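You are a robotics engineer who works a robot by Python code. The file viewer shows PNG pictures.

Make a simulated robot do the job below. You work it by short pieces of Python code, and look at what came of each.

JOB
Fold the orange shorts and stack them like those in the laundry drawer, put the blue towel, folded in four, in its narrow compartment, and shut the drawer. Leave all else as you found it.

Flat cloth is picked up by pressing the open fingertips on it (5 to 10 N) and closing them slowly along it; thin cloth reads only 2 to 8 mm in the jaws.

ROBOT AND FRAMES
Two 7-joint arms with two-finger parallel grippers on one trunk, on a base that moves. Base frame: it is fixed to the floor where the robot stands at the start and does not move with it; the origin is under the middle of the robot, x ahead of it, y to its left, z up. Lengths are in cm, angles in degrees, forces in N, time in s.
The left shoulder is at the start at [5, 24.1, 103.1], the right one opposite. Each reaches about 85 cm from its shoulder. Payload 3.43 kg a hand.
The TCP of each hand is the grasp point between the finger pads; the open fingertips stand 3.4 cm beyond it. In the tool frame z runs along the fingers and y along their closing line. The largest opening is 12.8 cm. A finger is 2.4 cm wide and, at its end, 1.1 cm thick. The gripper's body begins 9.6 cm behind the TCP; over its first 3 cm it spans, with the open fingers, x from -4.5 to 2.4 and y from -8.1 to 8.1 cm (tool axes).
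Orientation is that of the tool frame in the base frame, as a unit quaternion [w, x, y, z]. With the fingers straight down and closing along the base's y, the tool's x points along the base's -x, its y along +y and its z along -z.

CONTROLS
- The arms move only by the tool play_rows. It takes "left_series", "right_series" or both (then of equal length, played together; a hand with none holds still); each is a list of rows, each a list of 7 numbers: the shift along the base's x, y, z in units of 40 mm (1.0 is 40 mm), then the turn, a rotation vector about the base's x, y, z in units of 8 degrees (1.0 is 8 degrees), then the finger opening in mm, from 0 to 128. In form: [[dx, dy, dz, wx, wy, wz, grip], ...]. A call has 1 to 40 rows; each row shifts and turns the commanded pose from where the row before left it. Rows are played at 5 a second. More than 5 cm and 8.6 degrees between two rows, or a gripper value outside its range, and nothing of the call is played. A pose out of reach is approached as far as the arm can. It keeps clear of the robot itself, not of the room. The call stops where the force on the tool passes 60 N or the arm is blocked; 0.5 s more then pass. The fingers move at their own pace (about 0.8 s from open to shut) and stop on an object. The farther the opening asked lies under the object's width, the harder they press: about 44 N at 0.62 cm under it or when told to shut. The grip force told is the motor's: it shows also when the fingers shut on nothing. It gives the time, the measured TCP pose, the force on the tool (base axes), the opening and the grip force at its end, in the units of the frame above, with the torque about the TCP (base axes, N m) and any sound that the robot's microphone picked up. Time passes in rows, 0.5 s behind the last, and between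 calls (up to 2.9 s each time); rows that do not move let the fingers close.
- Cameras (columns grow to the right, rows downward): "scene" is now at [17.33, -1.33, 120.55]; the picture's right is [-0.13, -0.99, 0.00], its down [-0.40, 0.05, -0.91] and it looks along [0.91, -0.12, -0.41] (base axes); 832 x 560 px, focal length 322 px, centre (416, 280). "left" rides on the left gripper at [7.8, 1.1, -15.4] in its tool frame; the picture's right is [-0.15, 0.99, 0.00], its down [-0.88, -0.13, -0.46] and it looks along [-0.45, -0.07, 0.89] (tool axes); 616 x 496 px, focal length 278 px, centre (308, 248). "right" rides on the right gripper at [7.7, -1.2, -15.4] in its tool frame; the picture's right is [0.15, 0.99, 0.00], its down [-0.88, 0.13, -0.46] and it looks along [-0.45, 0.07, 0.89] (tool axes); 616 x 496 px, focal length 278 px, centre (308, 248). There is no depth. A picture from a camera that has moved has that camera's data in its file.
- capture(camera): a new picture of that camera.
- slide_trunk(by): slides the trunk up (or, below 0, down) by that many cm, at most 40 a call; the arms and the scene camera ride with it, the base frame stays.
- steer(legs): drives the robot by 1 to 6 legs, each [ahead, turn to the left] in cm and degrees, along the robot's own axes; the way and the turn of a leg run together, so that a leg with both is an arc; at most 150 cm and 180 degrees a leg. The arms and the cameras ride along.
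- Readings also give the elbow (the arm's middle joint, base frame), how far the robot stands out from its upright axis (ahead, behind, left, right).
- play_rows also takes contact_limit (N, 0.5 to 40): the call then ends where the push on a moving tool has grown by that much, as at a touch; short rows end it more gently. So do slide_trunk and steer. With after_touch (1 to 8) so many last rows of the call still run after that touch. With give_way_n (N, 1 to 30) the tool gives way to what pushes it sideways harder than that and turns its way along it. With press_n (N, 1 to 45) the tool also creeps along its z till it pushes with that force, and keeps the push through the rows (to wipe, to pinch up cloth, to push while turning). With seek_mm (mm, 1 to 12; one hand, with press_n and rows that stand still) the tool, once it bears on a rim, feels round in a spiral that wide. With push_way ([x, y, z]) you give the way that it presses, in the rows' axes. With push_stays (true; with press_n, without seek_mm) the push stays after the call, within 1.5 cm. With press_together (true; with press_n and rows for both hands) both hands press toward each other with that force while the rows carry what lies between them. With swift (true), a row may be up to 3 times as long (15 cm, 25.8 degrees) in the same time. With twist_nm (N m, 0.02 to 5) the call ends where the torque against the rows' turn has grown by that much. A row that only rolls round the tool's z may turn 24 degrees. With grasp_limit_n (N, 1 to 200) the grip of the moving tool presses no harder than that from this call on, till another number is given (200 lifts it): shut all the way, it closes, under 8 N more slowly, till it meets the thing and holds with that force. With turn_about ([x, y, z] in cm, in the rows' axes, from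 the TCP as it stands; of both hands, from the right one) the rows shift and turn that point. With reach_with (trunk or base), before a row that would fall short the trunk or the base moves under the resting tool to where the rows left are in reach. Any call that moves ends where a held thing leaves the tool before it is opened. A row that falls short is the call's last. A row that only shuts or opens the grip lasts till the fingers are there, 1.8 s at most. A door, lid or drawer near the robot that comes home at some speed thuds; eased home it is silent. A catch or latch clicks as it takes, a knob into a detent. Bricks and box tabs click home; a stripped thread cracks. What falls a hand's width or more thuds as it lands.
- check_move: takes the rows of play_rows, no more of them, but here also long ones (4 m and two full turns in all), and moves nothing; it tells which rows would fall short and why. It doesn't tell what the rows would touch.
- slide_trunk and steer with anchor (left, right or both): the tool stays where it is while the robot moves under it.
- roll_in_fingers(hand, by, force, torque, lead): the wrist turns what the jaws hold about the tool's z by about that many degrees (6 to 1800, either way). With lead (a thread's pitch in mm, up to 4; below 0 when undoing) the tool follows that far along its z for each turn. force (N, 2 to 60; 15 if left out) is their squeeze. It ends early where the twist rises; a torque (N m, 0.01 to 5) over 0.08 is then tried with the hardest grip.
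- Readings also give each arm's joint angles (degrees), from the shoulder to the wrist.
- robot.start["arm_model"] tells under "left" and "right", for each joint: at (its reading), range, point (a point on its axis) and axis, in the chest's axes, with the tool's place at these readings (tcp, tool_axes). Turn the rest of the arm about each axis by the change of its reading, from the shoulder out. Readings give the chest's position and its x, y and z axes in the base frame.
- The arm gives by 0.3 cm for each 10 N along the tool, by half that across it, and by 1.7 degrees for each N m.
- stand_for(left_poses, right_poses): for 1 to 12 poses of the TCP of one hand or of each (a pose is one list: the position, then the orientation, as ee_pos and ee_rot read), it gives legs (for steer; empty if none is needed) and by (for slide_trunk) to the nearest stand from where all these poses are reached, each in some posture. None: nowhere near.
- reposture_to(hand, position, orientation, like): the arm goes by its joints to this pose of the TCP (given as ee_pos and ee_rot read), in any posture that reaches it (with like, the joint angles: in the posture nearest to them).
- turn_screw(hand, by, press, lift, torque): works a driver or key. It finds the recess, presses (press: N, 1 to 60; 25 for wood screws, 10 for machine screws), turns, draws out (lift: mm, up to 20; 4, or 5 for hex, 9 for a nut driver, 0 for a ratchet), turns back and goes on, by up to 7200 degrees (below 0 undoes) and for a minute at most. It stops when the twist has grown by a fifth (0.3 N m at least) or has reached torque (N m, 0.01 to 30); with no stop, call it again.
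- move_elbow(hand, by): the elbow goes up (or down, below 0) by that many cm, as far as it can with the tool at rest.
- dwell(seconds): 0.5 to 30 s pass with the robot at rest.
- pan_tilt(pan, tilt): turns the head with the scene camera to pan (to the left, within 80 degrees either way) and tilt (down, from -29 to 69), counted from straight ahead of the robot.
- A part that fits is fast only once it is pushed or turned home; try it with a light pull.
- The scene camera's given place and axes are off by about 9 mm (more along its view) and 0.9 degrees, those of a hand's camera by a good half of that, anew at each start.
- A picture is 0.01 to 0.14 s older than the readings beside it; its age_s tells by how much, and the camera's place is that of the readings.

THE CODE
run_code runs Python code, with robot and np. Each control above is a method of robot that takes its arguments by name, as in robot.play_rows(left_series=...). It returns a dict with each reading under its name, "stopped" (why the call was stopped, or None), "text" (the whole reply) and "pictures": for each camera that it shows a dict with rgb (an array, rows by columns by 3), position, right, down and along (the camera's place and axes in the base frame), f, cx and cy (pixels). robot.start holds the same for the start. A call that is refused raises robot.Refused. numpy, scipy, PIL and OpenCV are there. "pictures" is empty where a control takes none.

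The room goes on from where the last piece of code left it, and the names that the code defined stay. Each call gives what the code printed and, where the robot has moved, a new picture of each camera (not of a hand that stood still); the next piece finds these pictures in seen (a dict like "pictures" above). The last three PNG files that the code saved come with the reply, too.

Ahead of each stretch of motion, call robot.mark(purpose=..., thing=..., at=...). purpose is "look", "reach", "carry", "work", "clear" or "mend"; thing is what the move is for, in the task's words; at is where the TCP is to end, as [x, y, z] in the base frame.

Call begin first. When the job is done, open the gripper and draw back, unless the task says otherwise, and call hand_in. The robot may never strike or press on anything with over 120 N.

Request:
begin()

```text
The code runs in /workdir/runs/start0.
t: 0.0
left_ee_pos: [36.49, 7.66, 103.81]
left_ee_rot: [0.0, 0.0, 1.0, 0.0]
left_ft_force: [0.0, 0.0, 0.0]
left_moment: [0.0, 0.0, 0.0]
left_opening: 12.8
left_gripper_force: 0.0
left_joint angles: [130.8, 25.4, -93.9, 98.0, -51.5, 98.3, -105.8]
left_elbow: [26.9, 35.6, 121.8]
right_ee_pos: [31.17, -20.43, 98.94]
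right_ee_rot: [0.001, 0.0, 1.0, 0.0]
right_ft_force: [0.0, 0.0, 0.0]
right_moment: [0.0, 0.0, 0.0]
right_opening: 12.8
right_gripper_force: 0.2
right_joint angles: [-17.8, 135.9, 48.1, 122.6, -42.5, 82.7, -123.7]
right_elbow: [13.4, -44.6, 124.9]
trunk travel left (down, up): [-20.2, 19.9]
robot x, y, heading: [0.27, 0.1, 0.0]
stands out: [41.0, 28.0, 41.0, 52.0]
chest position: [0.0, -0.0, 103.07]
chest axes: [[1.0, 0.0, 0.0], [0.0, 1.0, 0.0], [0.0, 0.0, 1.0]]
head pan, tilt: [-7.3, 23.9]
at 0 s; pictures: scene, right, left
```

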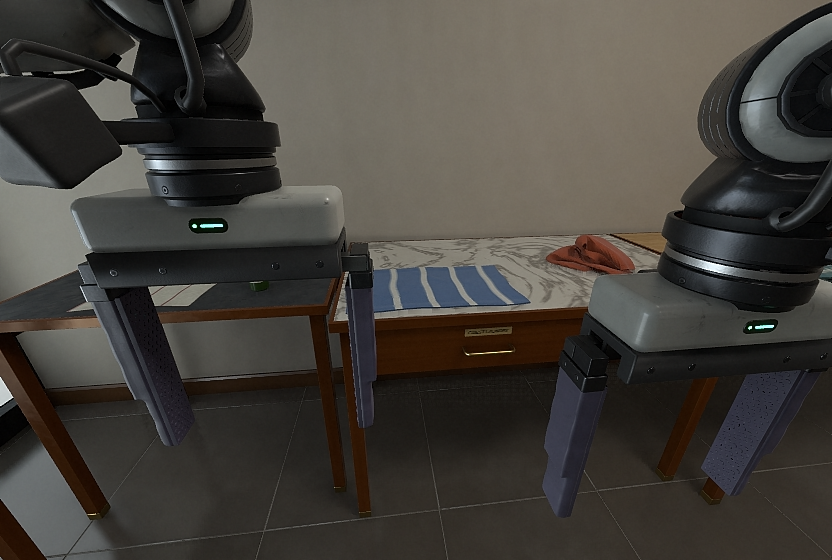

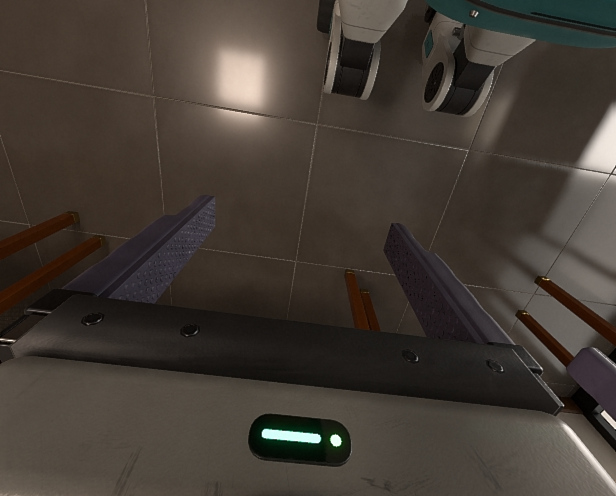

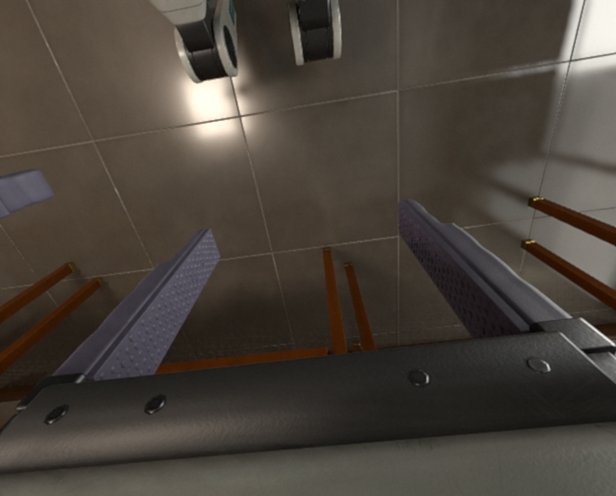

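```python
import numpy as np, cv2, json
from PIL import Image
print(robot.start.keys())
for k,v in robot.start.items():
    if k not in ('pictures',):
        print(k, v if k!='text' else '')
P=robot.start['pictures']
for c in P:
    print(c,{k:v for k,v in P[c].items() if k!='rgb'})
im=P['scene']['rgb']
Image.fromarray(im[200:400,320:700]).resize((1520,800),Image.LANCZOS).save('z.png')
print([m for m in dir(robot) if not m.startswith('_')])
```

```text
dict_keys(['stopped', 'text', 't', 'left_ee_pos', 'left_ee_rot', 'left_ft_force', 'left_moment', 'left_opening', 'left_gripper_force', 'left_joint angles', 'left_elbow', 'right_ee_pos', 'right_ee_rot', 'right_ft_force', 'right_moment', 'right_opening', 'right_gripper_force', 'right_joint angles', 'right_elbow', 'trunk travel left (down, up)', 'robot x, y, heading', 'stands out', 'chest position', 'chest axes', 'head pan, tilt', 'pictures', 'arm_model'])
stopped None
text 
t 0.0
left_ee_pos [36.49, 7.66, 103.81]
left_ee_rot [0.0, 0.0, 1.0, 0.0]
left_ft_force [0.0, 0.0, 0.0]
left_moment [0.0, 0.0, 0.0]
left_opening 12.8
left_gripper_force 0.0
left_joint angles [130.8, 25.4, -93.9, 98.0, -51.5, 98.3, -105.8]
left_elbow [26.9, 35.6, 121.8]
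right_ee_pos [31.17, -20.43, 98.94]
right_ee_rot [0.001, 0.0, 1.0, 0.0]
right_ft_force [0.0, 0.0, 0.0]
right_moment [0.0, 0.0, 0.0]
right_opening 12.8
right_gripper_force 0.2
right_joint angles [-17.8, 135.9, 48.1, 122.6, -42.5, 82.7, -123.7]
right_elbow [13.4, -44.6, 124.9]
trunk travel left (down, up) [-20.2, 19.9]
robot x, y, heading [0.27, 0.1, 0.0]
stands out [41.0, 28.0, 41.0, 52.0]
chest position [0.0, -0.0, 103.07]
chest axes [[1.0, 0.0, 0.0], [0.0, 1.0, 0.0], [0.0, 0.0, 1.0]]
head pan, tilt [-7.3, 23.9]
arm_model {'left': {'at': [130.82, 25.41, -93.87, 97.95, -51.49, 98.33, -105.81], 'range': [[-66.0, 170.0], [-23.0, 147.0], [-147.0, 147.0], [2.0, 144.0], [-164.0, 164.0], [-115.0, 115.0], [-172.0, 172.0]], 'point': [[5.0, 17.67, 0.0], [5.0, 24.11, 0.0], [11.36, 28.11, 5.49], [26.93, 35.61, 18.76], [30.98, 27.08, 21.38], [36.48, 7.66, 24.34], [36.48, 7.66, 18.84]], 'axis': [[0.0, -1.0, 0.0], [-0.6537, 0.0, 0.7568], [-0.6836, -0.429, -0.5904], [0.6303, 0.061, -0.774], [-0.27, 0.9519, -0.1449], [0.962, 0.2729, 0.0004], [-0.0003, -0.0002, 1.0]], 'slides': [False, False, False, False, False, False, False], 'tcp': [36.49, 7.66, 0.74], 'tool_axes': [[-1.0, -0.0005, -0.0003], [-0.0005, 1.0, 0.0002], [0.0003, 0.0002, -1.0]]}, 'right': {'at': [-17.79, 135.93, 48.06, 122.63, -42.51, 82.69, -123.69], 'range': [[-66.0, 170.0], [-23.0, 147.0], [-147.0, 147.0], [2.0, 144.0], [-164.0, 164.0], [-115.0, 115.0], [-172.0, 172.0]], 'point': [[5.0, -17.68, 0.0], [5.0, -24.12, 0.0], [7.04, -30.58, 6.36], [13.4, -44.61, 21.79], [19.91, -37.28, 22.04], [31.14, -20.45, 19.47], [31.15, -20.44, 13.97]], 'axis': [[0.0, -1.0, 0.0], [-0.9522, 0.0, 0.3056], [0.2196, -0.6955, 0.6842], [-0.5662, 0.4803, 0.6699], [0.5507, 0.8251, -0.126], [-0.8318, 0.5551, -0.0006], [0.0012, 0.0007, -1.0]], 'slides':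 [False, False, False, False, False, False, False], 'tcp': [31.17, -20.43, -4.13], 'tool_axes': [[-1.0, 0.0005, -0.0012], [0.0005, 1.0, 0.0007], [0.0012, 0.0007, -1.0]]}}
scene {'position': array([ 17.33,  -1.33, 120.55]), 'right': array([-0.1274, -0.9918,  0.    ]), 'down': array([-0.4025,  0.0517, -0.914 ]), 'along': array([ 0.9065, -0.1165, -0.4058]), 'f': 321.6, 'cx': 416.0, 'cy': 280.0, 'age_s': 0.051}
right {'position': array([ 23.43, -21.62, 114.31]), 'right': array([-0.1464,  0.9892,  0.0012]), 'down': array([0.8804, 0.1297, 0.4561]), 'along': array([ 0.4511,  0.0678, -0.8899]), 'f': 278.5, 'cx': 308.0, 'cy': 248.0, 'age_s': 0.048}
left {'position': array([ 28.74,   8.8 , 119.22]), 'right': array([1.454e-01, 9.894e-01, 4.000e-04]), 'down': array([ 0.881 , -0.1296,  0.4551]), 'along': array([ 0.4503, -0.0658, -0.8905]), 'f': 278.5, 'cx': 308.0, 'cy': 248.0, 'age_s': 0.047}
['Refused', 'start']
at 0 s; pictures: z.png
```

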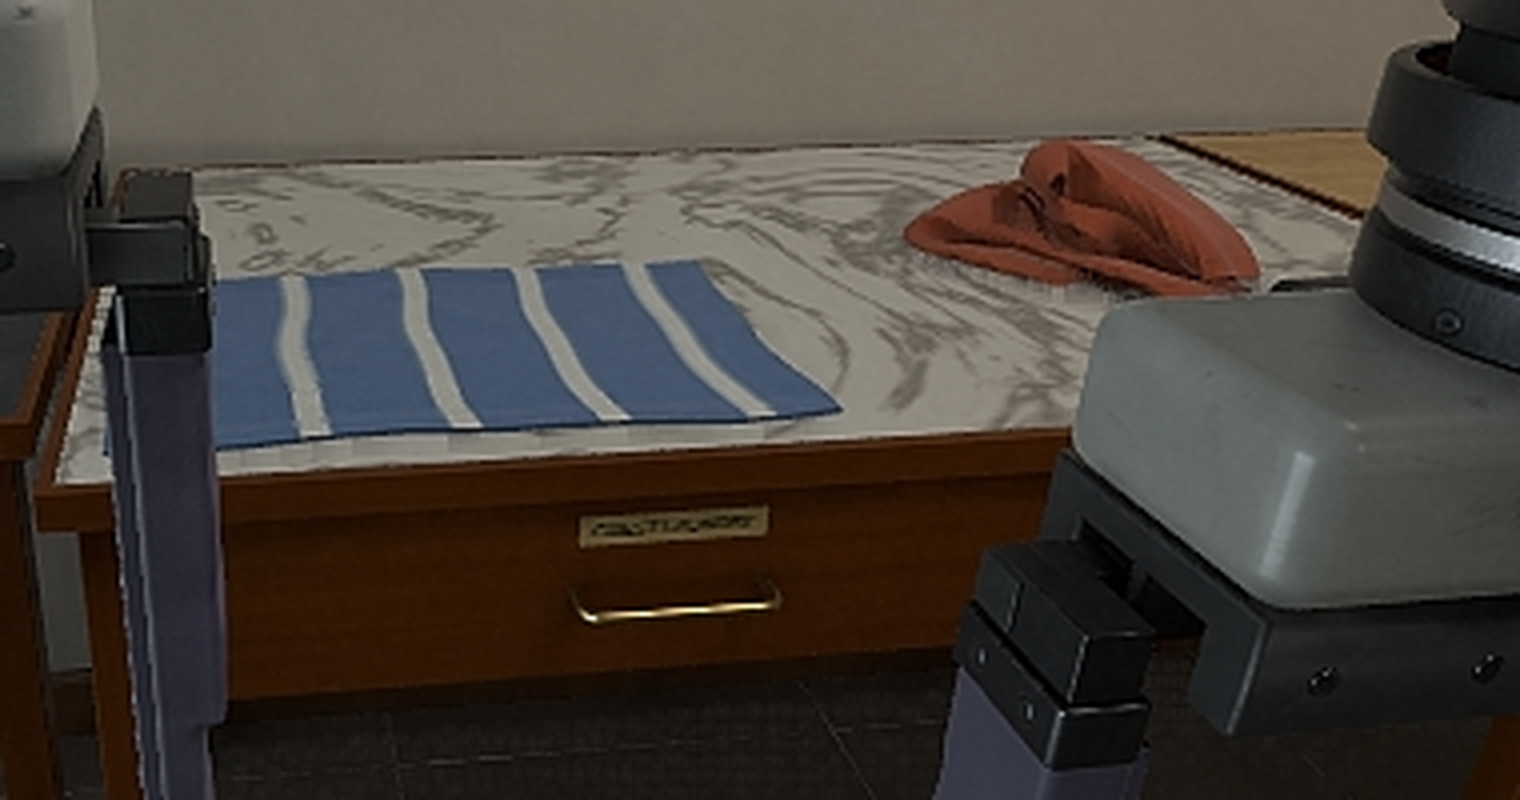

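```python
from scipy.spatial.transform import Rotation as R
def ray(p,u,v):
    d=np.array(p['along'])+np.array(p['right'])*(u-p['cx'])/p['f']+np.array(p['down'])*(v-p['cy'])/p['f']
    return np.array(p['position'],float),d/np.linalg.norm(d)
def onz(p,u,v,z):
    o,d=ray(p,u,v); return o+d*(z-o[2])/d[2]
def onx(p,u,v,x):
    o,d=ray(p,u,v); return o+d*(x-o[0])/d[0]
def proj(p,X):
    X=np.array(X,float)-p['position']; a=X@p['along']
    return np.stack([p['cx']+p['f']*(X@p['right'])/a,p['cy']+p['f']*(X@p['down'])/a],-1)
def tri(obs):
    A=np.zeros((3,3));b=np.zeros(3)
    for p,u,v in obs:
        o,d=ray(p,u,v);M=np.eye(3)-np.outer(d,d);A+=M;b+=M@o
    X=np.linalg.solve(A,b)
    return X,[np.round(proj(p,X)-[u,v],1).tolist() for p,u,v in obs]
np.set_printoptions(precision=2,suppress=True)
S0=P['scene']
for n,uv in dict(legL=(365,517),legR=(668,481),legR2=(712,504),leftT=(340,492),lT2=(97,518)).items():
    print(n,onz(S0,*uv,0))
for z in (70,72,75,78):
  print(z,[onz(S0,*uv,z) for uv in [(329,322),(588,308),(350,242),(610,234),(530,302),(495,265),(346,314)]])
print(tri([(S0,365,517),(P['left'],327,249),(P['right'],349,271)]))
print(tri([(S0,668,481),(P['left'],100,283),(P['right'],103,243)]))
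Image.fromarray(im).resize((1664,1120),Image.LANCZOS).save('z.png')
```

```text
legL [87.7   7.48  0.  ]
legR [  85.82 -107.6     0.  ]
legR2 [  76.18 -116.2    -0.  ]
leftT [97.59 16.84  0.  ]
lT2 [99.2  99.54  0.  ]
70 [array([102.84,  13.93,  70.  ]), array([100.99, -68.24,  70.  ]), array([183.71,  12.41,  70.  ]), array([ 180.38, -134.05,   70.  ]), array([107.33, -51.47,  70.  ]), array([141.76, -51.79,  70.  ]), array([107.04,   9.22,  70.  ])]
72 [array([99.46, 13.33, 72.  ]), array([ 97.68, -65.59,  72.  ]), array([177.13,  11.86,  72.  ]), array([ 173.93, -128.8 ,   72.  ]), array([103.77, -49.49,  72.  ]), array([136.84, -49.8 ,  72.  ]), array([103.49,   8.8 ,  72.  ])]
75 [array([94.38, 12.42, 75.  ]), array([ 92.72, -61.62,  75.  ]), array([167.26,  11.05,  75.  ]), array([ 164.25, -120.92,   75.  ]), array([ 98.43, -46.51,  75.  ]), array([129.46, -46.8 ,  75.  ]), array([98.17,  8.17, 75.  ])]
78 [array([89.31, 11.52, 78.  ]), array([ 87.75, -57.65,  78.  ]), array([157.38,  10.23,  78.  ]), array([ 154.57, -113.04,   78.  ]), array([ 93.09, -43.54,  78.  ]), array([122.07, -43.81,  78.  ]), array([92.84,  7.55, 78.  ])]
(array([91.15,  8.54, -2.38]), [[-2.4, -5.8], [-1.1, -1.7], [-0.6, -1.9]])
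(array([ 85.37, -99.45,   9.11]), [[-11.1, -12.4], [-2.8, -5.6], [-1.4, -3.5]])
at 0 s; pictures: z.png
```

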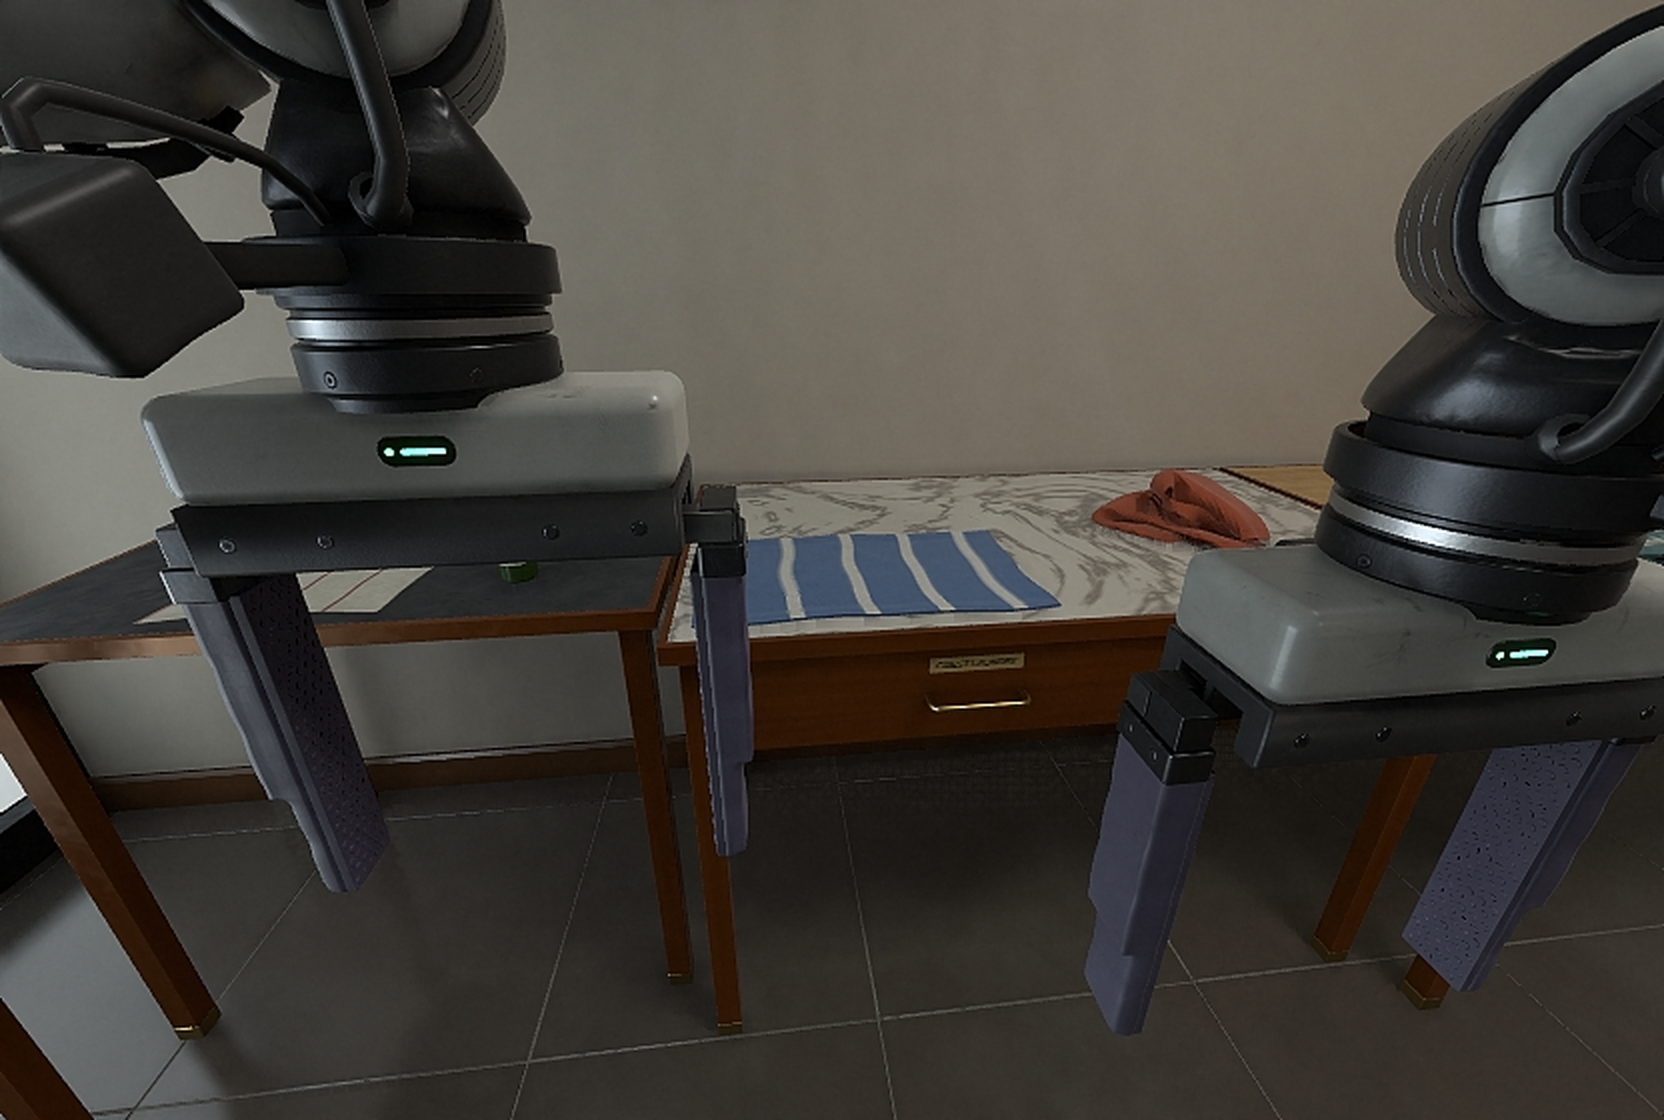

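```python
from scipy.spatial.transform import Slerp
ST=dict(robot.start)
def upd(r,show=True):
    global ST
    for k,v in r.items():
        if k!='pictures': ST[k]=v
    if show: brief(r)
    return r
def brief(r):
    print('t',r.get('t'),'stopped',r.get('stopped'),'base',r.get('robot x, y, heading'),'trunk',r.get('trunk travel left (down, up)'))
    for h in ('left','right'):
        if h+'_ee_pos' in r:
            print('  ',h,r[h+'_ee_pos'],r[h+'_ee_rot'],'F',r[h+'_ft_force'],'op',r[h+'_opening'],'gf',r[h+'_gripper_force'],'J',r.get(h+'_joint angles'))
    known=('t:','left_','right_','trunk travel','robot x','stands out','chest ','head pan')
    ex=[l for l in r.get('text','').split('\n') if l.strip() and not l.startswith(known)]
    if ex: print('   extra:',ex)
def q2R(q): return R.from_quat([q[1],q[2],q[3],q[0]])
def R2q(r):
    x,y,z,w=r.as_quat(); return [float(w),float(x),float(y),float(z)]
def pos(h): return np.array(ST[h+'_ee_pos'],float)
def rot(h): return q2R(ST[h+'_ee_rot'])
DOWN=q2R([0,0,1,0])
def ori(yaw=0,pitch=0,roll=0,spin=0):
    # spin about the finger axis first, pitch>0: fingers lean toward +x, roll>0: toward +y, then yaw
    return R.from_euler('z',yaw,degrees=True)*R.from_euler('x',roll,degrees=True)*R.from_euler('y',-pitch,degrees=True)*R.from_euler('z',spin,degrees=True)*DOWN
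GR={'left':128.,'right':128.}
def seg(p0,r0,g0,p1,r1,g1,n,ease=True):
    out=[];rv=(r1*r0.inv()).as_rotvec()
    for i in range(1,n+1):
        s=i/n
        if ease: s=0.5*s+0.5*(1-np.cos(np.pi*s))/2
        out.append((p0+(p1-p0)*s,R.from_rotvec(rv*s)*r0,g0+(g1-g0)*i/n))
    return out
def path(h,wps,v=3.5,w=6.3,ease=True):
    # wps: (pos,rot,grip[,n]); None keeps
    p,r,g=pos(h),rot(h),GR[h];out=[]
    for wp in wps:
        p1=p if wp[0] is None else np.array(wp[0],float); r1=r if wp[1] is None else wp[1]; g1=g if wp[2] is None else wp[2]
        n=max(1,int(np.ceil(max(np.linalg.norm(p1-p)/v,np.degrees((r1*r.inv()).magnitude())/w))))
        if len(wp)>3: n=wp[3]
        out+=seg(p,r,g,p1,r1,g1,n,ease);p,r,g=p1,r1,g1
    return out
def torows(h,poses):
    p,r=pos(h),rot(h);rows=[]
    for p1,r1,g in poses:
        rows.append([float(a) for a in list((p1-p)/4)+list(np.degrees((r1*r.inv()).as_rotvec())/8)+[np.clip(g,0,128)]]);p,r=p1,r1
    return rows
def mkargs(L,Rr):
    a={}
    if L is not None: a['left_series']=torows('left',L)
    if Rr is not None: a['right_series']=torows('right',Rr)
    if len(a)==2:
        n=max(len(x) for x in a.values())
        for k in a:
            while len(a[k])<n: a[k].append([0,0,0,0,0,0,a[k][-1][6]])
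    return a
def check(L=None,Rr=None):
    r=robot.check_move(**mkargs(L,Rr)); print(r['text']); return r
def play(L=None,Rr=None,show=True,**kw):
    a=mkargs(L,Rr);n=len(next(iter(a.values())))
    for i in range(0,n,40):
        b={k:v[i:i+40] for k,v in a.items()}
        r=robot.play_rows(**b,**kw)
        for k,v in b.items(): GR[k.split('_')[0]]=v[-1][6]
        upd(r,show)
        if r['stopped']: break
    return r
print('handle',onx(S0,490,352,85),onx(S0,465,352,85),onx(S0,514,350,85),'drawer bottom',onx(S0,490,368,89))
print('wheel',onz(P['right'],350,98,5),onz(P['right'],470,115,5))
L=path('left',[([32,30,98],DOWN,128,8)]);Rr=path('right',[([32,-32,98],DOWN,128,8)])
check(L,Rr)
```

```text
handle [ 85.   -29.97  68.07] [ 85.   -23.07  68.72] [ 85.   -36.68  68.09] drawer bottom [ 89.   -32.22  59.27]
wheel [19.08 -7.46  5.  ] [18.05 35.78  5.  ]
every row is in reach
at 0 s; pictures: scene
```

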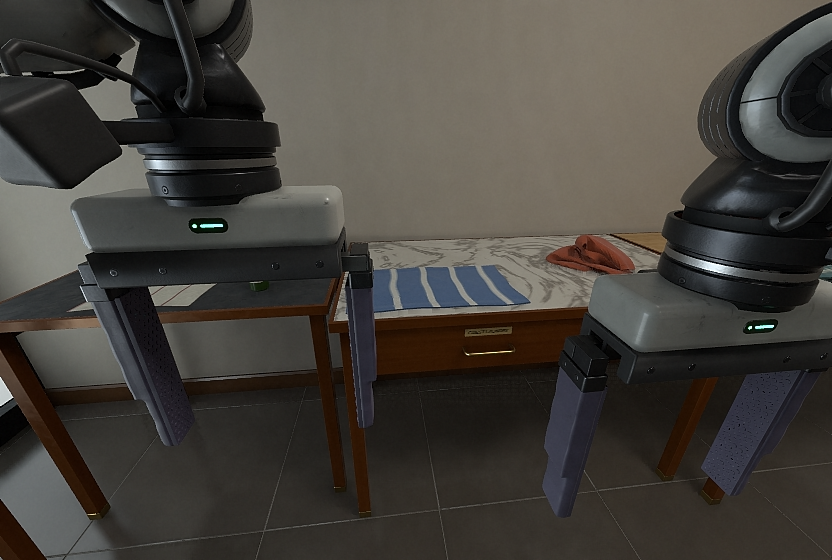

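```python
robot.mark(purpose='look',thing='laundry drawer, shorts and towel on the table',at=[32,30,98])
r=play(L,Rr)
S1=r['pictures']['scene']
```

```text
t 2.1 stopped None base [0.27, 0.1, 0.0] trunk [-20.2, 19.9]
   left [32.01, 30.01, 97.97] [0.0, 0.0, 1.0, -0.001] F [-0.5, -0.7, -0.6] op 12.8 gf 0.1 J [129.8, 69.5, -96.3, 121.7, -61.0, 108.5, -123.8]
   right [32.02, -32.02, 97.92] [0.001, 0.0, 1.0, 0.001] F [0.0, 0.6, -1.3] op 12.8 gf 0.2 J [-11.2, 116.0, 37.4, 120.8, -55.4, 96.0, -136.1]
   extra: ["left joints allow a turn about the tool's z of: [50.0, -300.0]", "right joints allow a turn about the tool's z of: [330.0, -40.0]"]
Traceback (most recent call last):
  File "code4", line 4, in <module>
    S1=r['pictures']['scene']
       ~~~~~~~~~~~~~^^^^^^^^^
KeyError: 'scene'
at 2 s; pictures: scene, right, left
```

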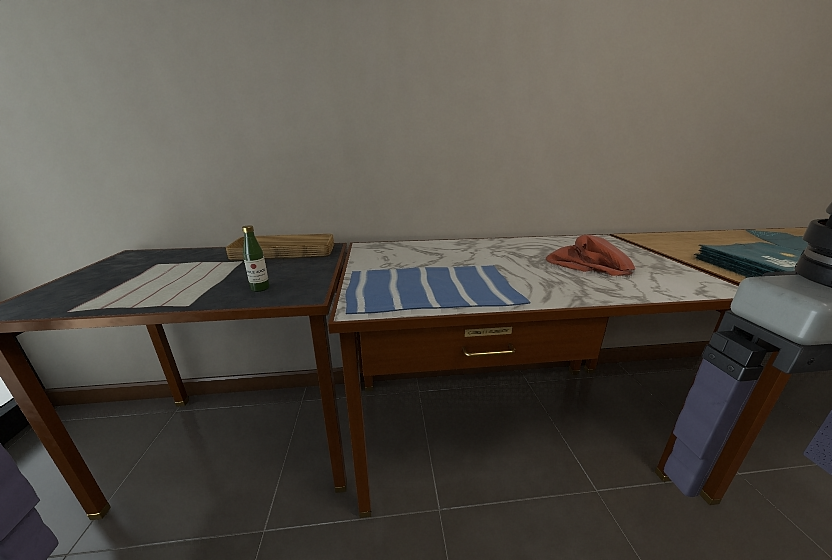

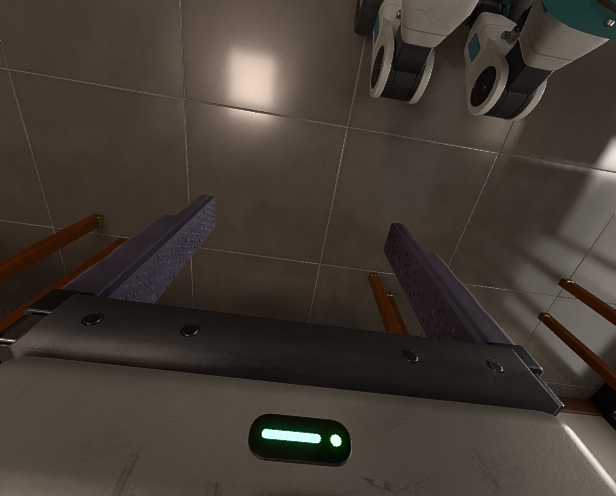

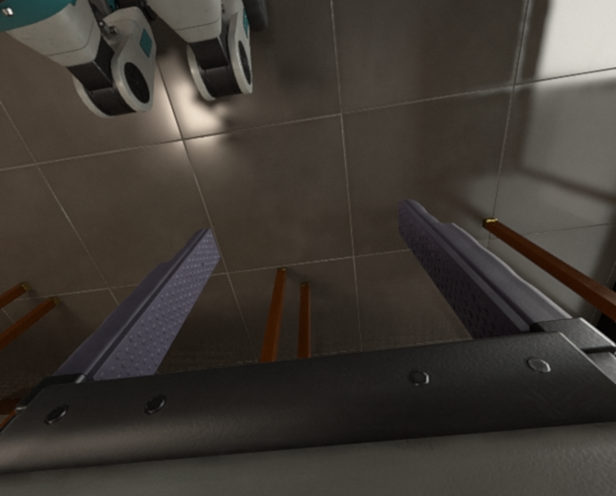

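```python
S1=seen['scene']
def zoom(p,u0,v0,u1,v1,s=4,name='z.png',grid=None,gain=1.0):
    a=p['rgb'] if isinstance(p,dict) else p
    a=np.clip(a[v0:v1,u0:u1].astype(float)*gain,0,255).astype(np.uint8)
    im=np.array(Image.fromarray(a).resize(((u1-u0)*s,(v1-v0)*s),Image.LANCZOS))
    if grid:
        for u in range((u0//grid+1)*grid,u1,grid):
            x=int((u-u0+.5)*s);cv2.line(im,(x,0),(x,8),(255,255,0),1);cv2.putText(im,str(u),(x-12,20),0,0.4,(255,255,0),1)
        for v in range((v0//grid+1)*grid,v1,grid):
            y=int((v-v0+.5)*s);cv2.line(im,(0,y),(8,y),(255,255,0),1);cv2.putText(im,str(v),(10,y+4),0,0.4,(255,255,0),1)
    Image.fromarray(im).save(name)
zoom(S1,320,210,780,400,4,grid=20,gain=1.4)
print(tri([(S1,365,517),(seen['left'],283,269),(seen['right'],374,272)]))
for z in (76,78):
  print(z,[onz(S1,*uv,z) for uv in [(329,322),(735,299),(350,242),(610,234),(530,302),(495,265),(346,314),(352,271),(547,259),(634,270),(610,276)]])
print([onx(S1,*uv,89) for uv in [(363,376),(598,358),(608,318)]])
```

```text
(array([90.25,  8.6 , -1.2 ]), [[-2.8, -5.1], [-1.4, -2.4], [-0.9, -0.8]])
76 [array([92.81, 12.14, 76.  ]), array([  90.7 , -107.76,   76.  ]), array([164.16,  10.8 ,  76.  ]), array([ 161.16, -118.4 ,   76.  ]), array([ 96.76, -45.58,  76.  ]), array([127.14, -45.86,  76.  ]), array([96.52,  7.98, 76.  ]), array([128.  ,   7.99,  76.  ]), array([130.85, -68.83,  76.  ]), array([115.74, -94.74,  76.  ]), array([111.71, -82.23,  76.  ])]
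78 [array([89.43, 11.54, 78.  ]), array([  87.41, -102.99,   78.  ]), array([157.58,  10.25,  78.  ]), array([ 154.72, -113.15,   78.  ]), array([ 93.2 , -43.59,  78.  ]), array([122.21, -43.86,  78.  ]), array([92.97,  7.56, 78.  ]), array([123.04,   7.57,  78.  ]), array([125.76, -65.81,  78.  ]), array([111.33, -90.55,  78.  ]), array([107.48, -78.6 ,  78.  ])]
[array([89.  ,  4.21, 60.38]), array([ 89.  , -66.04,  59.57]), array([ 89.  , -65.64,  73.57])]
at 2 s; pictures: z.png
```

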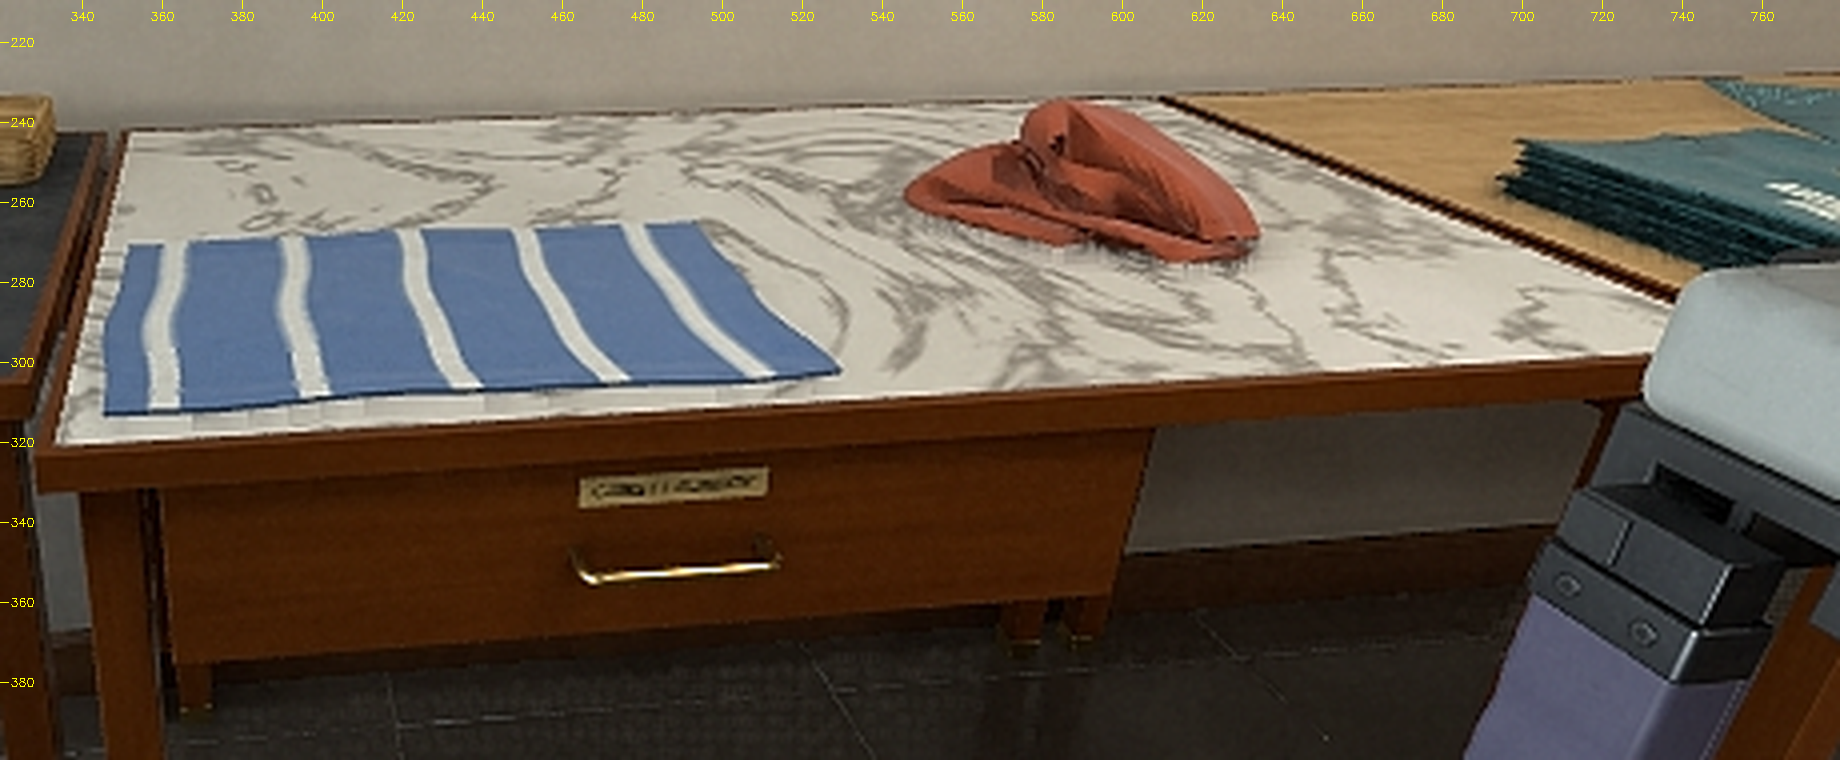

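```python
def base(): return np.array(ST['robot x, y, heading'],float)
def goto_legs(x,y,hd=0,back=False):
    b=base();d=np.array([x,y])-b[:2];a=np.degrees(np.arctan2(d[1],d[0]));n=np.linalg.norm(d)
    if back: a+=180;n=-n
    w=lambda t:(t+180)%360-180
    return [[0,float(w(a-b[2]))],[float(n),0],[0,float(w(hd-a))]]
legs=goto_legs(18,-44);print(legs)
robot.mark(purpose='reach',thing='laundry drawer handle',at=[50,-14,98])
r=upd(robot.steer(legs=legs))
r=upd(robot.pan_tilt(pan=0,tilt=40))
```

```text
[[0, -68.0978596407897], [47.53065221517584, 0], [0, 68.0978596407897]]
t 10.8 stopped None base [18.52, -43.54, -0.2] trunk [-20.3, 19.8]
   left [50.35, -13.54, 97.97] [0.0, 0.002, 1.0, 0.0] F [0.2, -1.2, 0.1] op 12.8 gf 0.1 J [129.7, 69.5, -96.2, 121.8, -61.0, 108.5, -123.6]
   right [50.09, -75.51, 97.96] [0.001, 0.003, 1.0, 0.0] F [0.8, 1.1, -0.9] op 12.8 gf 0.0 J [-11.2, 116.2, 37.4, 120.8, -55.4, 95.9, -136.1]
t 11.9 stopped None base [18.52, -43.54, -0.2] trunk [-20.3, 19.8]
   left [50.34, -13.52, 97.97] [0.0, 0.002, 1.0, 0.0] F [0.2, -1.2, -0.1] op 12.8 gf 0.1 J [129.7, 69.5, -96.2, 121.7, -61.0, 108.5, -123.6]
   right [50.09, -75.49, 97.97] [0.001, 0.003, 1.0, 0.0] F [1.1, 1.2, -1.0] op 12.8 gf 0.0 J [-11.2, 116.1, 37.4, 120.8, -55.4, 95.9, -136.1]
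at 12 s; pictures: scene, right, left
```

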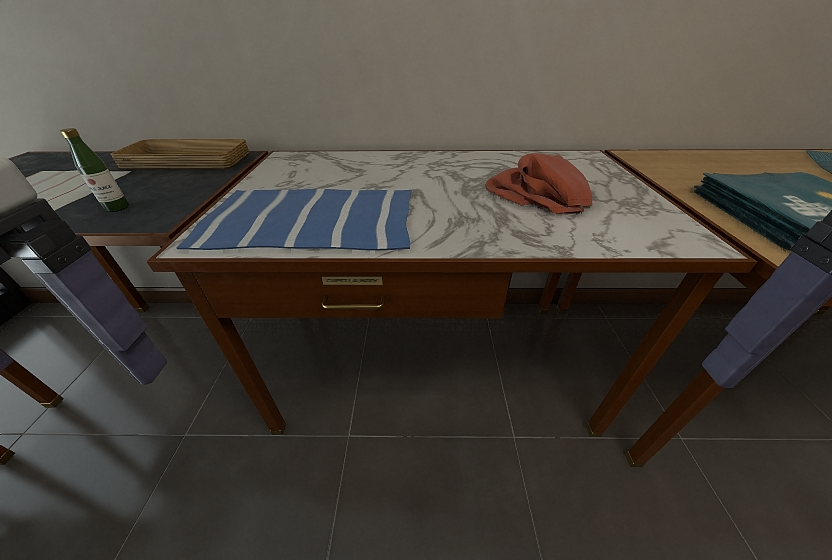

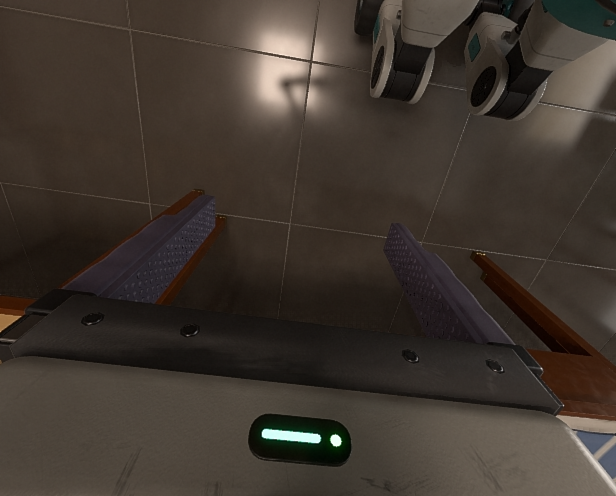

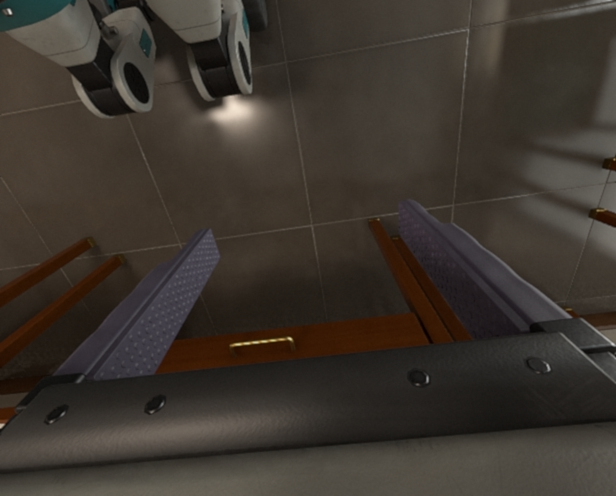

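```python
S2=seen['scene'];L2=seen['left']
print({k:v for k,v in S2.items() if k!='rgb'})
zoom(S2,140,140,460,330,5,grid=20,gain=1.5,name='a.png')
zoom(S2,460,135,620,235,9,grid=10,gain=1.5,name='b.png')
zoom(L2,200,300,330,380,8,grid=10,gain=1.3,name='c.png')
print('FL',tri([(S1,329,322),(S2,148,260)]))
print('BL',tri([(S1,349,242),(S2,269,151)]))
print('BR',tri([(S1,610,234),(S2,605,150)]))
print('towel',tri([(S1,530,302),(S2,410,249)]),tri([(S1,495,265),(S2,411,190)]),tri([(S1,346,313),(S2,177,248)]))
print('hl',tri([(S1,466,354),(S2,324,307),(L2,292,339)]))
print('hr',tri([(S1,514,350),(S2,382,307),(L2,232,346)]))
```

```text
{'position': array([ 34.71, -43.45, 117.82]), 'right': array([-0., -1.,  0.]), 'down': array([-0.64,  0.  , -0.77]), 'along': array([ 0.77, -0.  , -0.64]), 'f': 321.6, 'cx': 416.0, 'cy': 280.0, 'age_s': 0.026}
FL (array([88.21, 11.31, 78.62]), [[0.1, 0.3], [-0.1, -0.4]])
BL (array([157.53,  10.68,  77.85]), [[0.0, 0.4], [-0.1, -0.5]])
BR (array([ 154.75, -113.06,   78.37]), [[-0.1, -0.8], [-0.1, 1.1]])
towel (array([ 91.09, -42.44,  79.14]), [[0.0, 0.1], [-0.0, -0.2]]) (array([118.91, -42.48,  79.52]), [[-0.1, -0.5], [0.1, 0.6]]) (array([92.08,  7.43, 78.82]), [[-0.0, -0.1], [0.0, 0.1]])
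hl (array([ 86.34, -23.16,  67.5 ]), [[-2.3, -1.1], [0.1, -2.7], [-2.9, -4.2]])
hr (array([ 85.66, -36.28,  68.13]), [[-2.4, -1.3], [0.4, -2.8], [-2.3, -4.7]])
at 12 s; pictures: a.png, b.png, c.png
```

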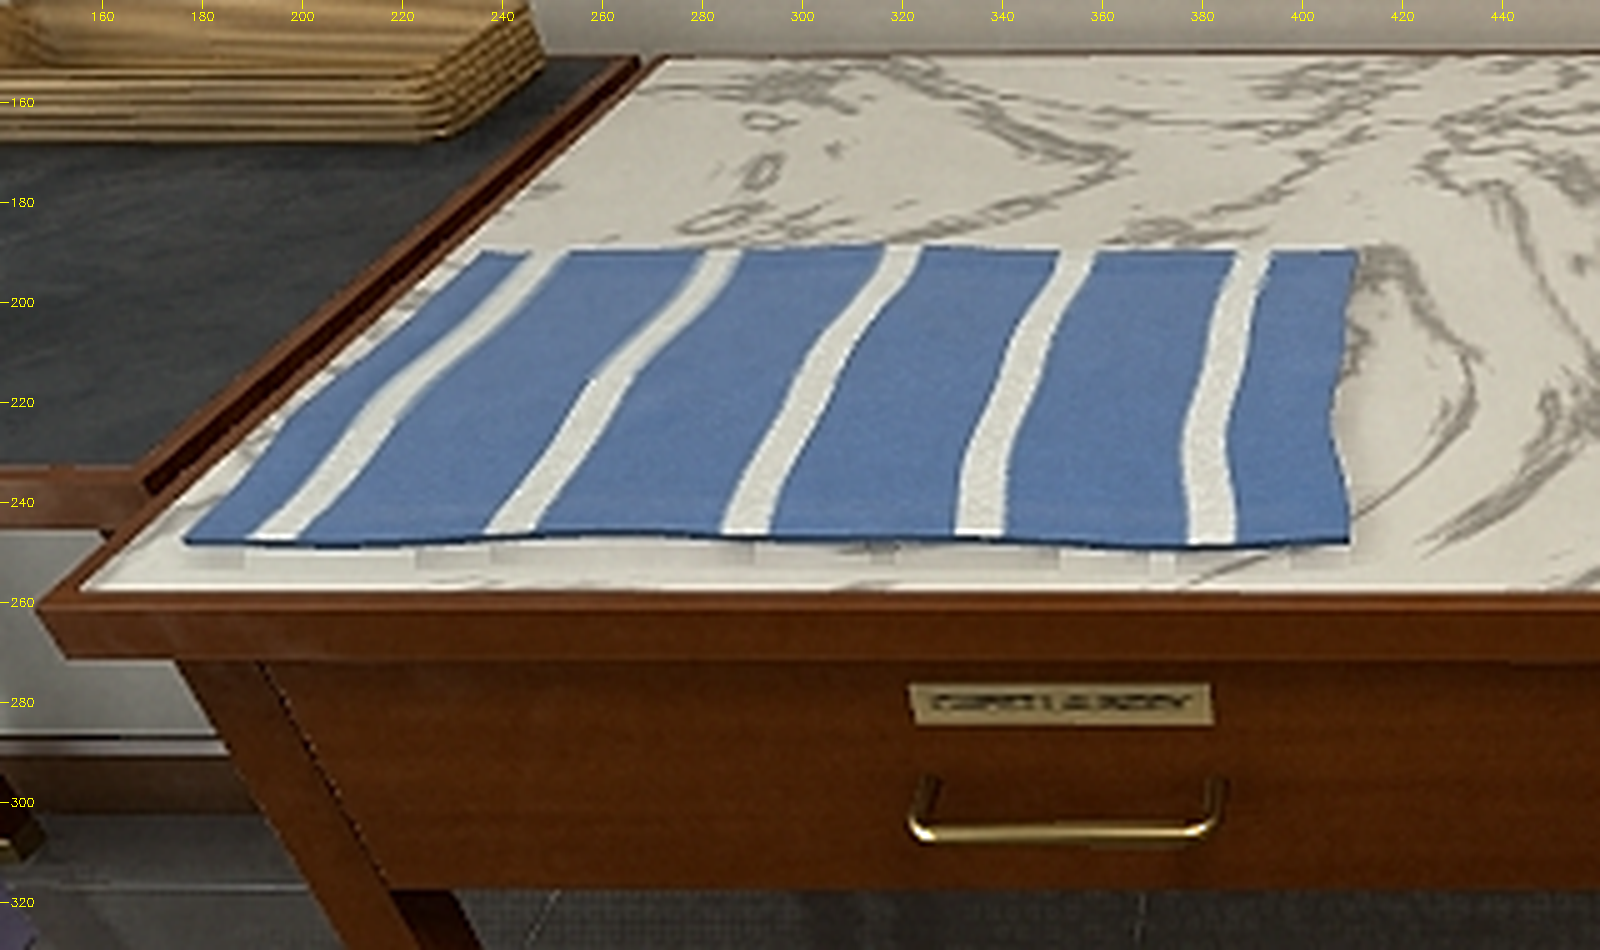

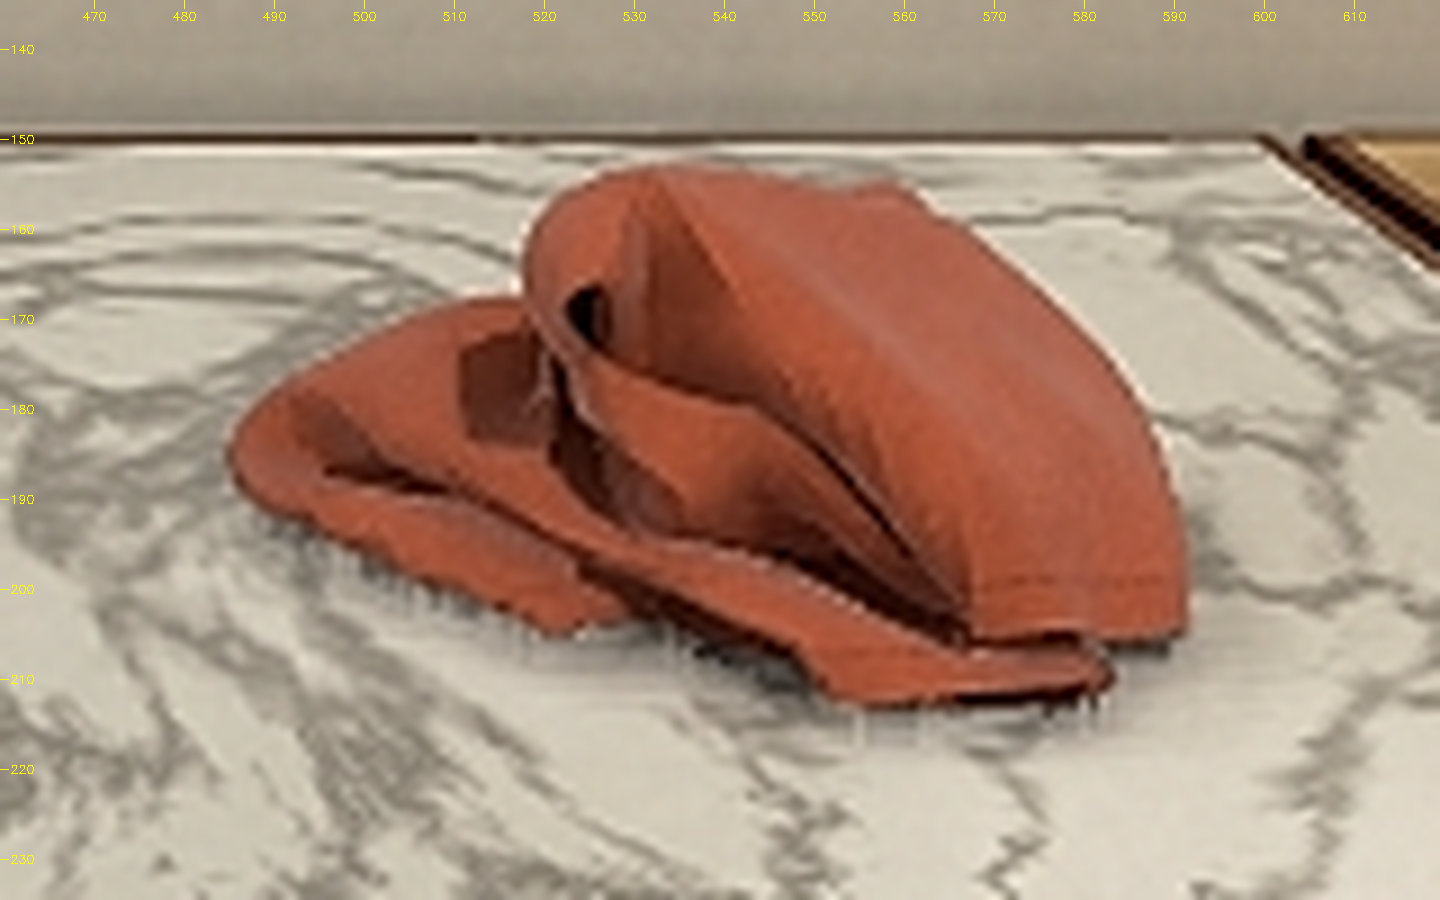

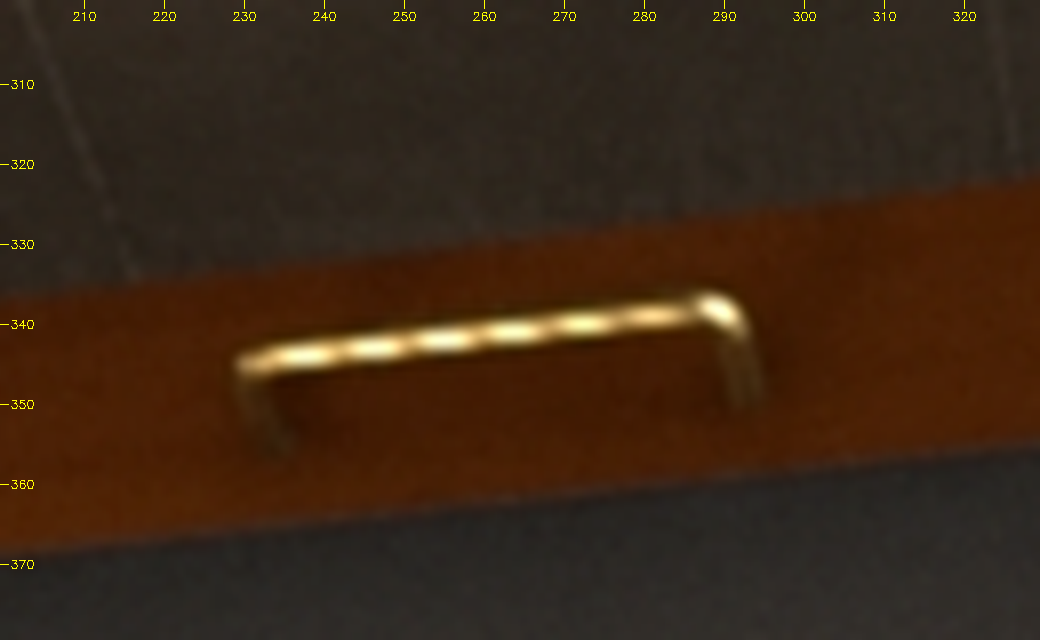

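```python
for sp in (90,-90):
  for pit in (65,):
    o=ori(pitch=pit,spin=sp);print(sp,pit,o.as_matrix().T)
    z=o.apply([0,0,1]);H=np.array([85.5,-29.7,68])
    L=path('left',[(H-z*9,o,60),(H,o,60),(H-[36,0,0],o,0)],v=4,w=7.4,ease=False)
    print(len(L));
    try: check(L)
    except Exception as e: print(e)
```

```text
90 65 [[-0.   -1.   -0.  ]
 [-0.42  0.   -0.91]
 [ 0.91 -0.   -0.42]]
27
left hand would fall short: row 13, 14, 15, 19, 20, 21, 22, 23, 24, 25, 26, 27 (row 13: joint 5 at its end (1 is at the shoulder); short by 2.5 cm and 7.0 degrees; no clear posture reaches the last pose from here; it does with the base -10.0 cm ahead and 0.0 to the left; it does with the tool turned by [-4.0, 11.0, -10.0] degrees about the base axes; with reach_with the robot looks for a place from which the rows are in reach)
-90 65 [[-0.    1.   -0.  ]
 [ 0.42  0.    0.91]
 [ 0.91  0.   -0.42]]
27
left hand would fall short: row 15, 20, 22, 24 (row 15: joint 3, 5 at its end (1 is at the shoulder); short by 2.3 cm and 6.0 degrees; no clear posture reaches the last pose from here; it does with the base -10.0 cm ahead and 0.0 to the left; it does with the tool turned by [-4.0, 11.0, -10.0] degrees about the base axes; with reach_with the robot looks for a place from which the rows are in reach)
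at 12 s; pictures: scene
```

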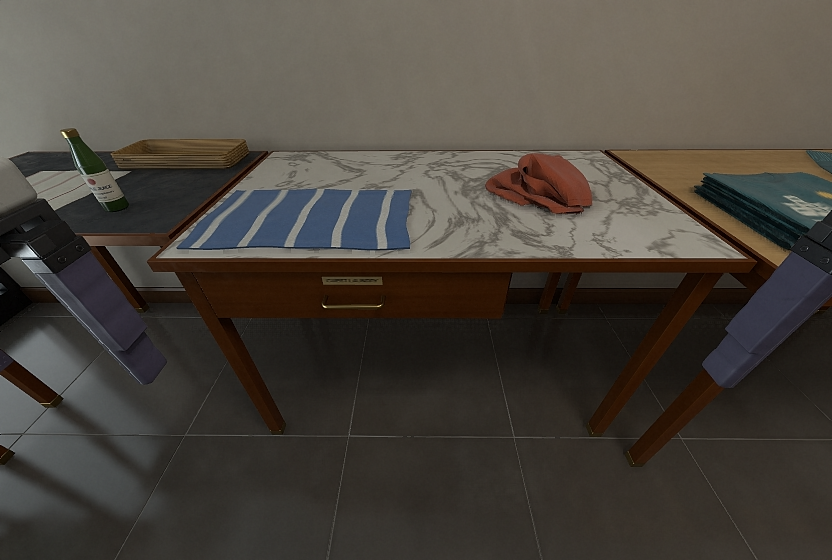

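```python
def chk(L=None,Rr=None):
    try:
        t=robot.check_move(**mkargs(L,Rr))['text']
    except Exception as e: t='REF '+str(e)
    return t
for h in ('left','right'):
 for sp in (90,-90):
  for pit in (45,55,65):
    o=ori(pitch=pit,spin=sp)
    z=o.apply([0,0,1]);H=np.array([85.5,-29.7,68])
    L=path(h,[(H-z*9,o,60),(H,o,60),(H-[34,0,0],o,0)],v=4,w=7.4,ease=False)
    print(h,sp,pit,len(L),(chk(L) if h=='left' else chk(None,L))[:170])
```

```text
left 90 45 26 left hand would fall short: row 26 (row 26: the arm would meet the robot's body; short by 0.7 cm and 0.0 degrees; the last pose is in reach with the trunk moved by 10.0 c
left 90 55 26 left hand would fall short: row 21, 23, 25 (row 21: joint 3, 5 at its end (1 is at the shoulder); short by 2.9 cm and 1.0 degrees; no clear posture reaches the last pose 
left 90 65 27 left hand would fall short: row 13, 14, 15, 19, 20, 21, 22, 23, 24, 25, 26, 27 (row 13: joint 5 at its end (1 is at the shoulder); short by 2.5 cm and 7.0 degrees; no cle
left -90 45 26 left hand would fall short: row 26 (row 26: the arm would meet the robot's body; short by 0.7 cm and 0.0 degrees; the last pose is in reach with the trunk moved by 10.0 c
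left -90 55 26 left hand would fall short: row 21, 23, 25 (row 21: joint 3, 5 at its end (1 is at the shoulder); short by 2.9 cm and 1.0 degrees; no clear posture reaches the last pose 
left -90 65 27 left hand would fall short: row 15, 20, 22, 24 (row 15: joint 3, 5 at its end (1 is at the shoulder); short by 2.3 cm and 6.0 degrees; no clear posture reaches the last p
right 90 45 27 right hand would fall short: row 7, 8, 9, 10, 11, 12, 13, 14, 15, 16, 17, 18, 23, 24, 25, 26, 27 (row 7: joint 1, 2 at its end (1 is at the shoulder); short by 4.1 cm and
right 90 55 27 right hand would fall short: row 6, 7, 8, 9, 10, 11, 12, 13, 14, 15, 16, 17, 18, 22, 23, 24, 25, 26, 27 (row 6: joint 1, 2 at its end (1 is at the shoulder); short by 1.0
right 90 65 27 right hand would fall short: row 6, 7, 8, 9, 10, 11, 12, 13, 14, 15, 16, 17, 18, 22, 23, 24, 25, 26, 27 (row 6: joint 1, 2 at its end (1 is at the shoulder); short by 1.7
right -90 45 27 right hand would fall short: row 9, 10, 11, 12, 13, 14, 15, 16, 17, 18, 22, 23, 24, 25, 26, 27 (row 9: joint 1, 2 at its end (1 is at the shoulder); short by 3.8 cm and 6
right -90 55 27 right hand would fall short: row 9, 10, 11, 12, 13, 14, 15, 16, 17, 18, 22, 23, 24, 25, 26, 27 (row 9: joint 1, 2 at its end (1 is at the shoulder); short by 2.8 cm and 5
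right -90 65 27 right hand would fall short: row 9, 10, 11, 12, 13, 14, 15, 16, 17, 18, 22, 23, 24, 25, 26, 27 (row 9: joint 1, 2 at its end (1 is at the shoulder); short by 2.5 cm and 4
at 12 s; pictures: scene
```

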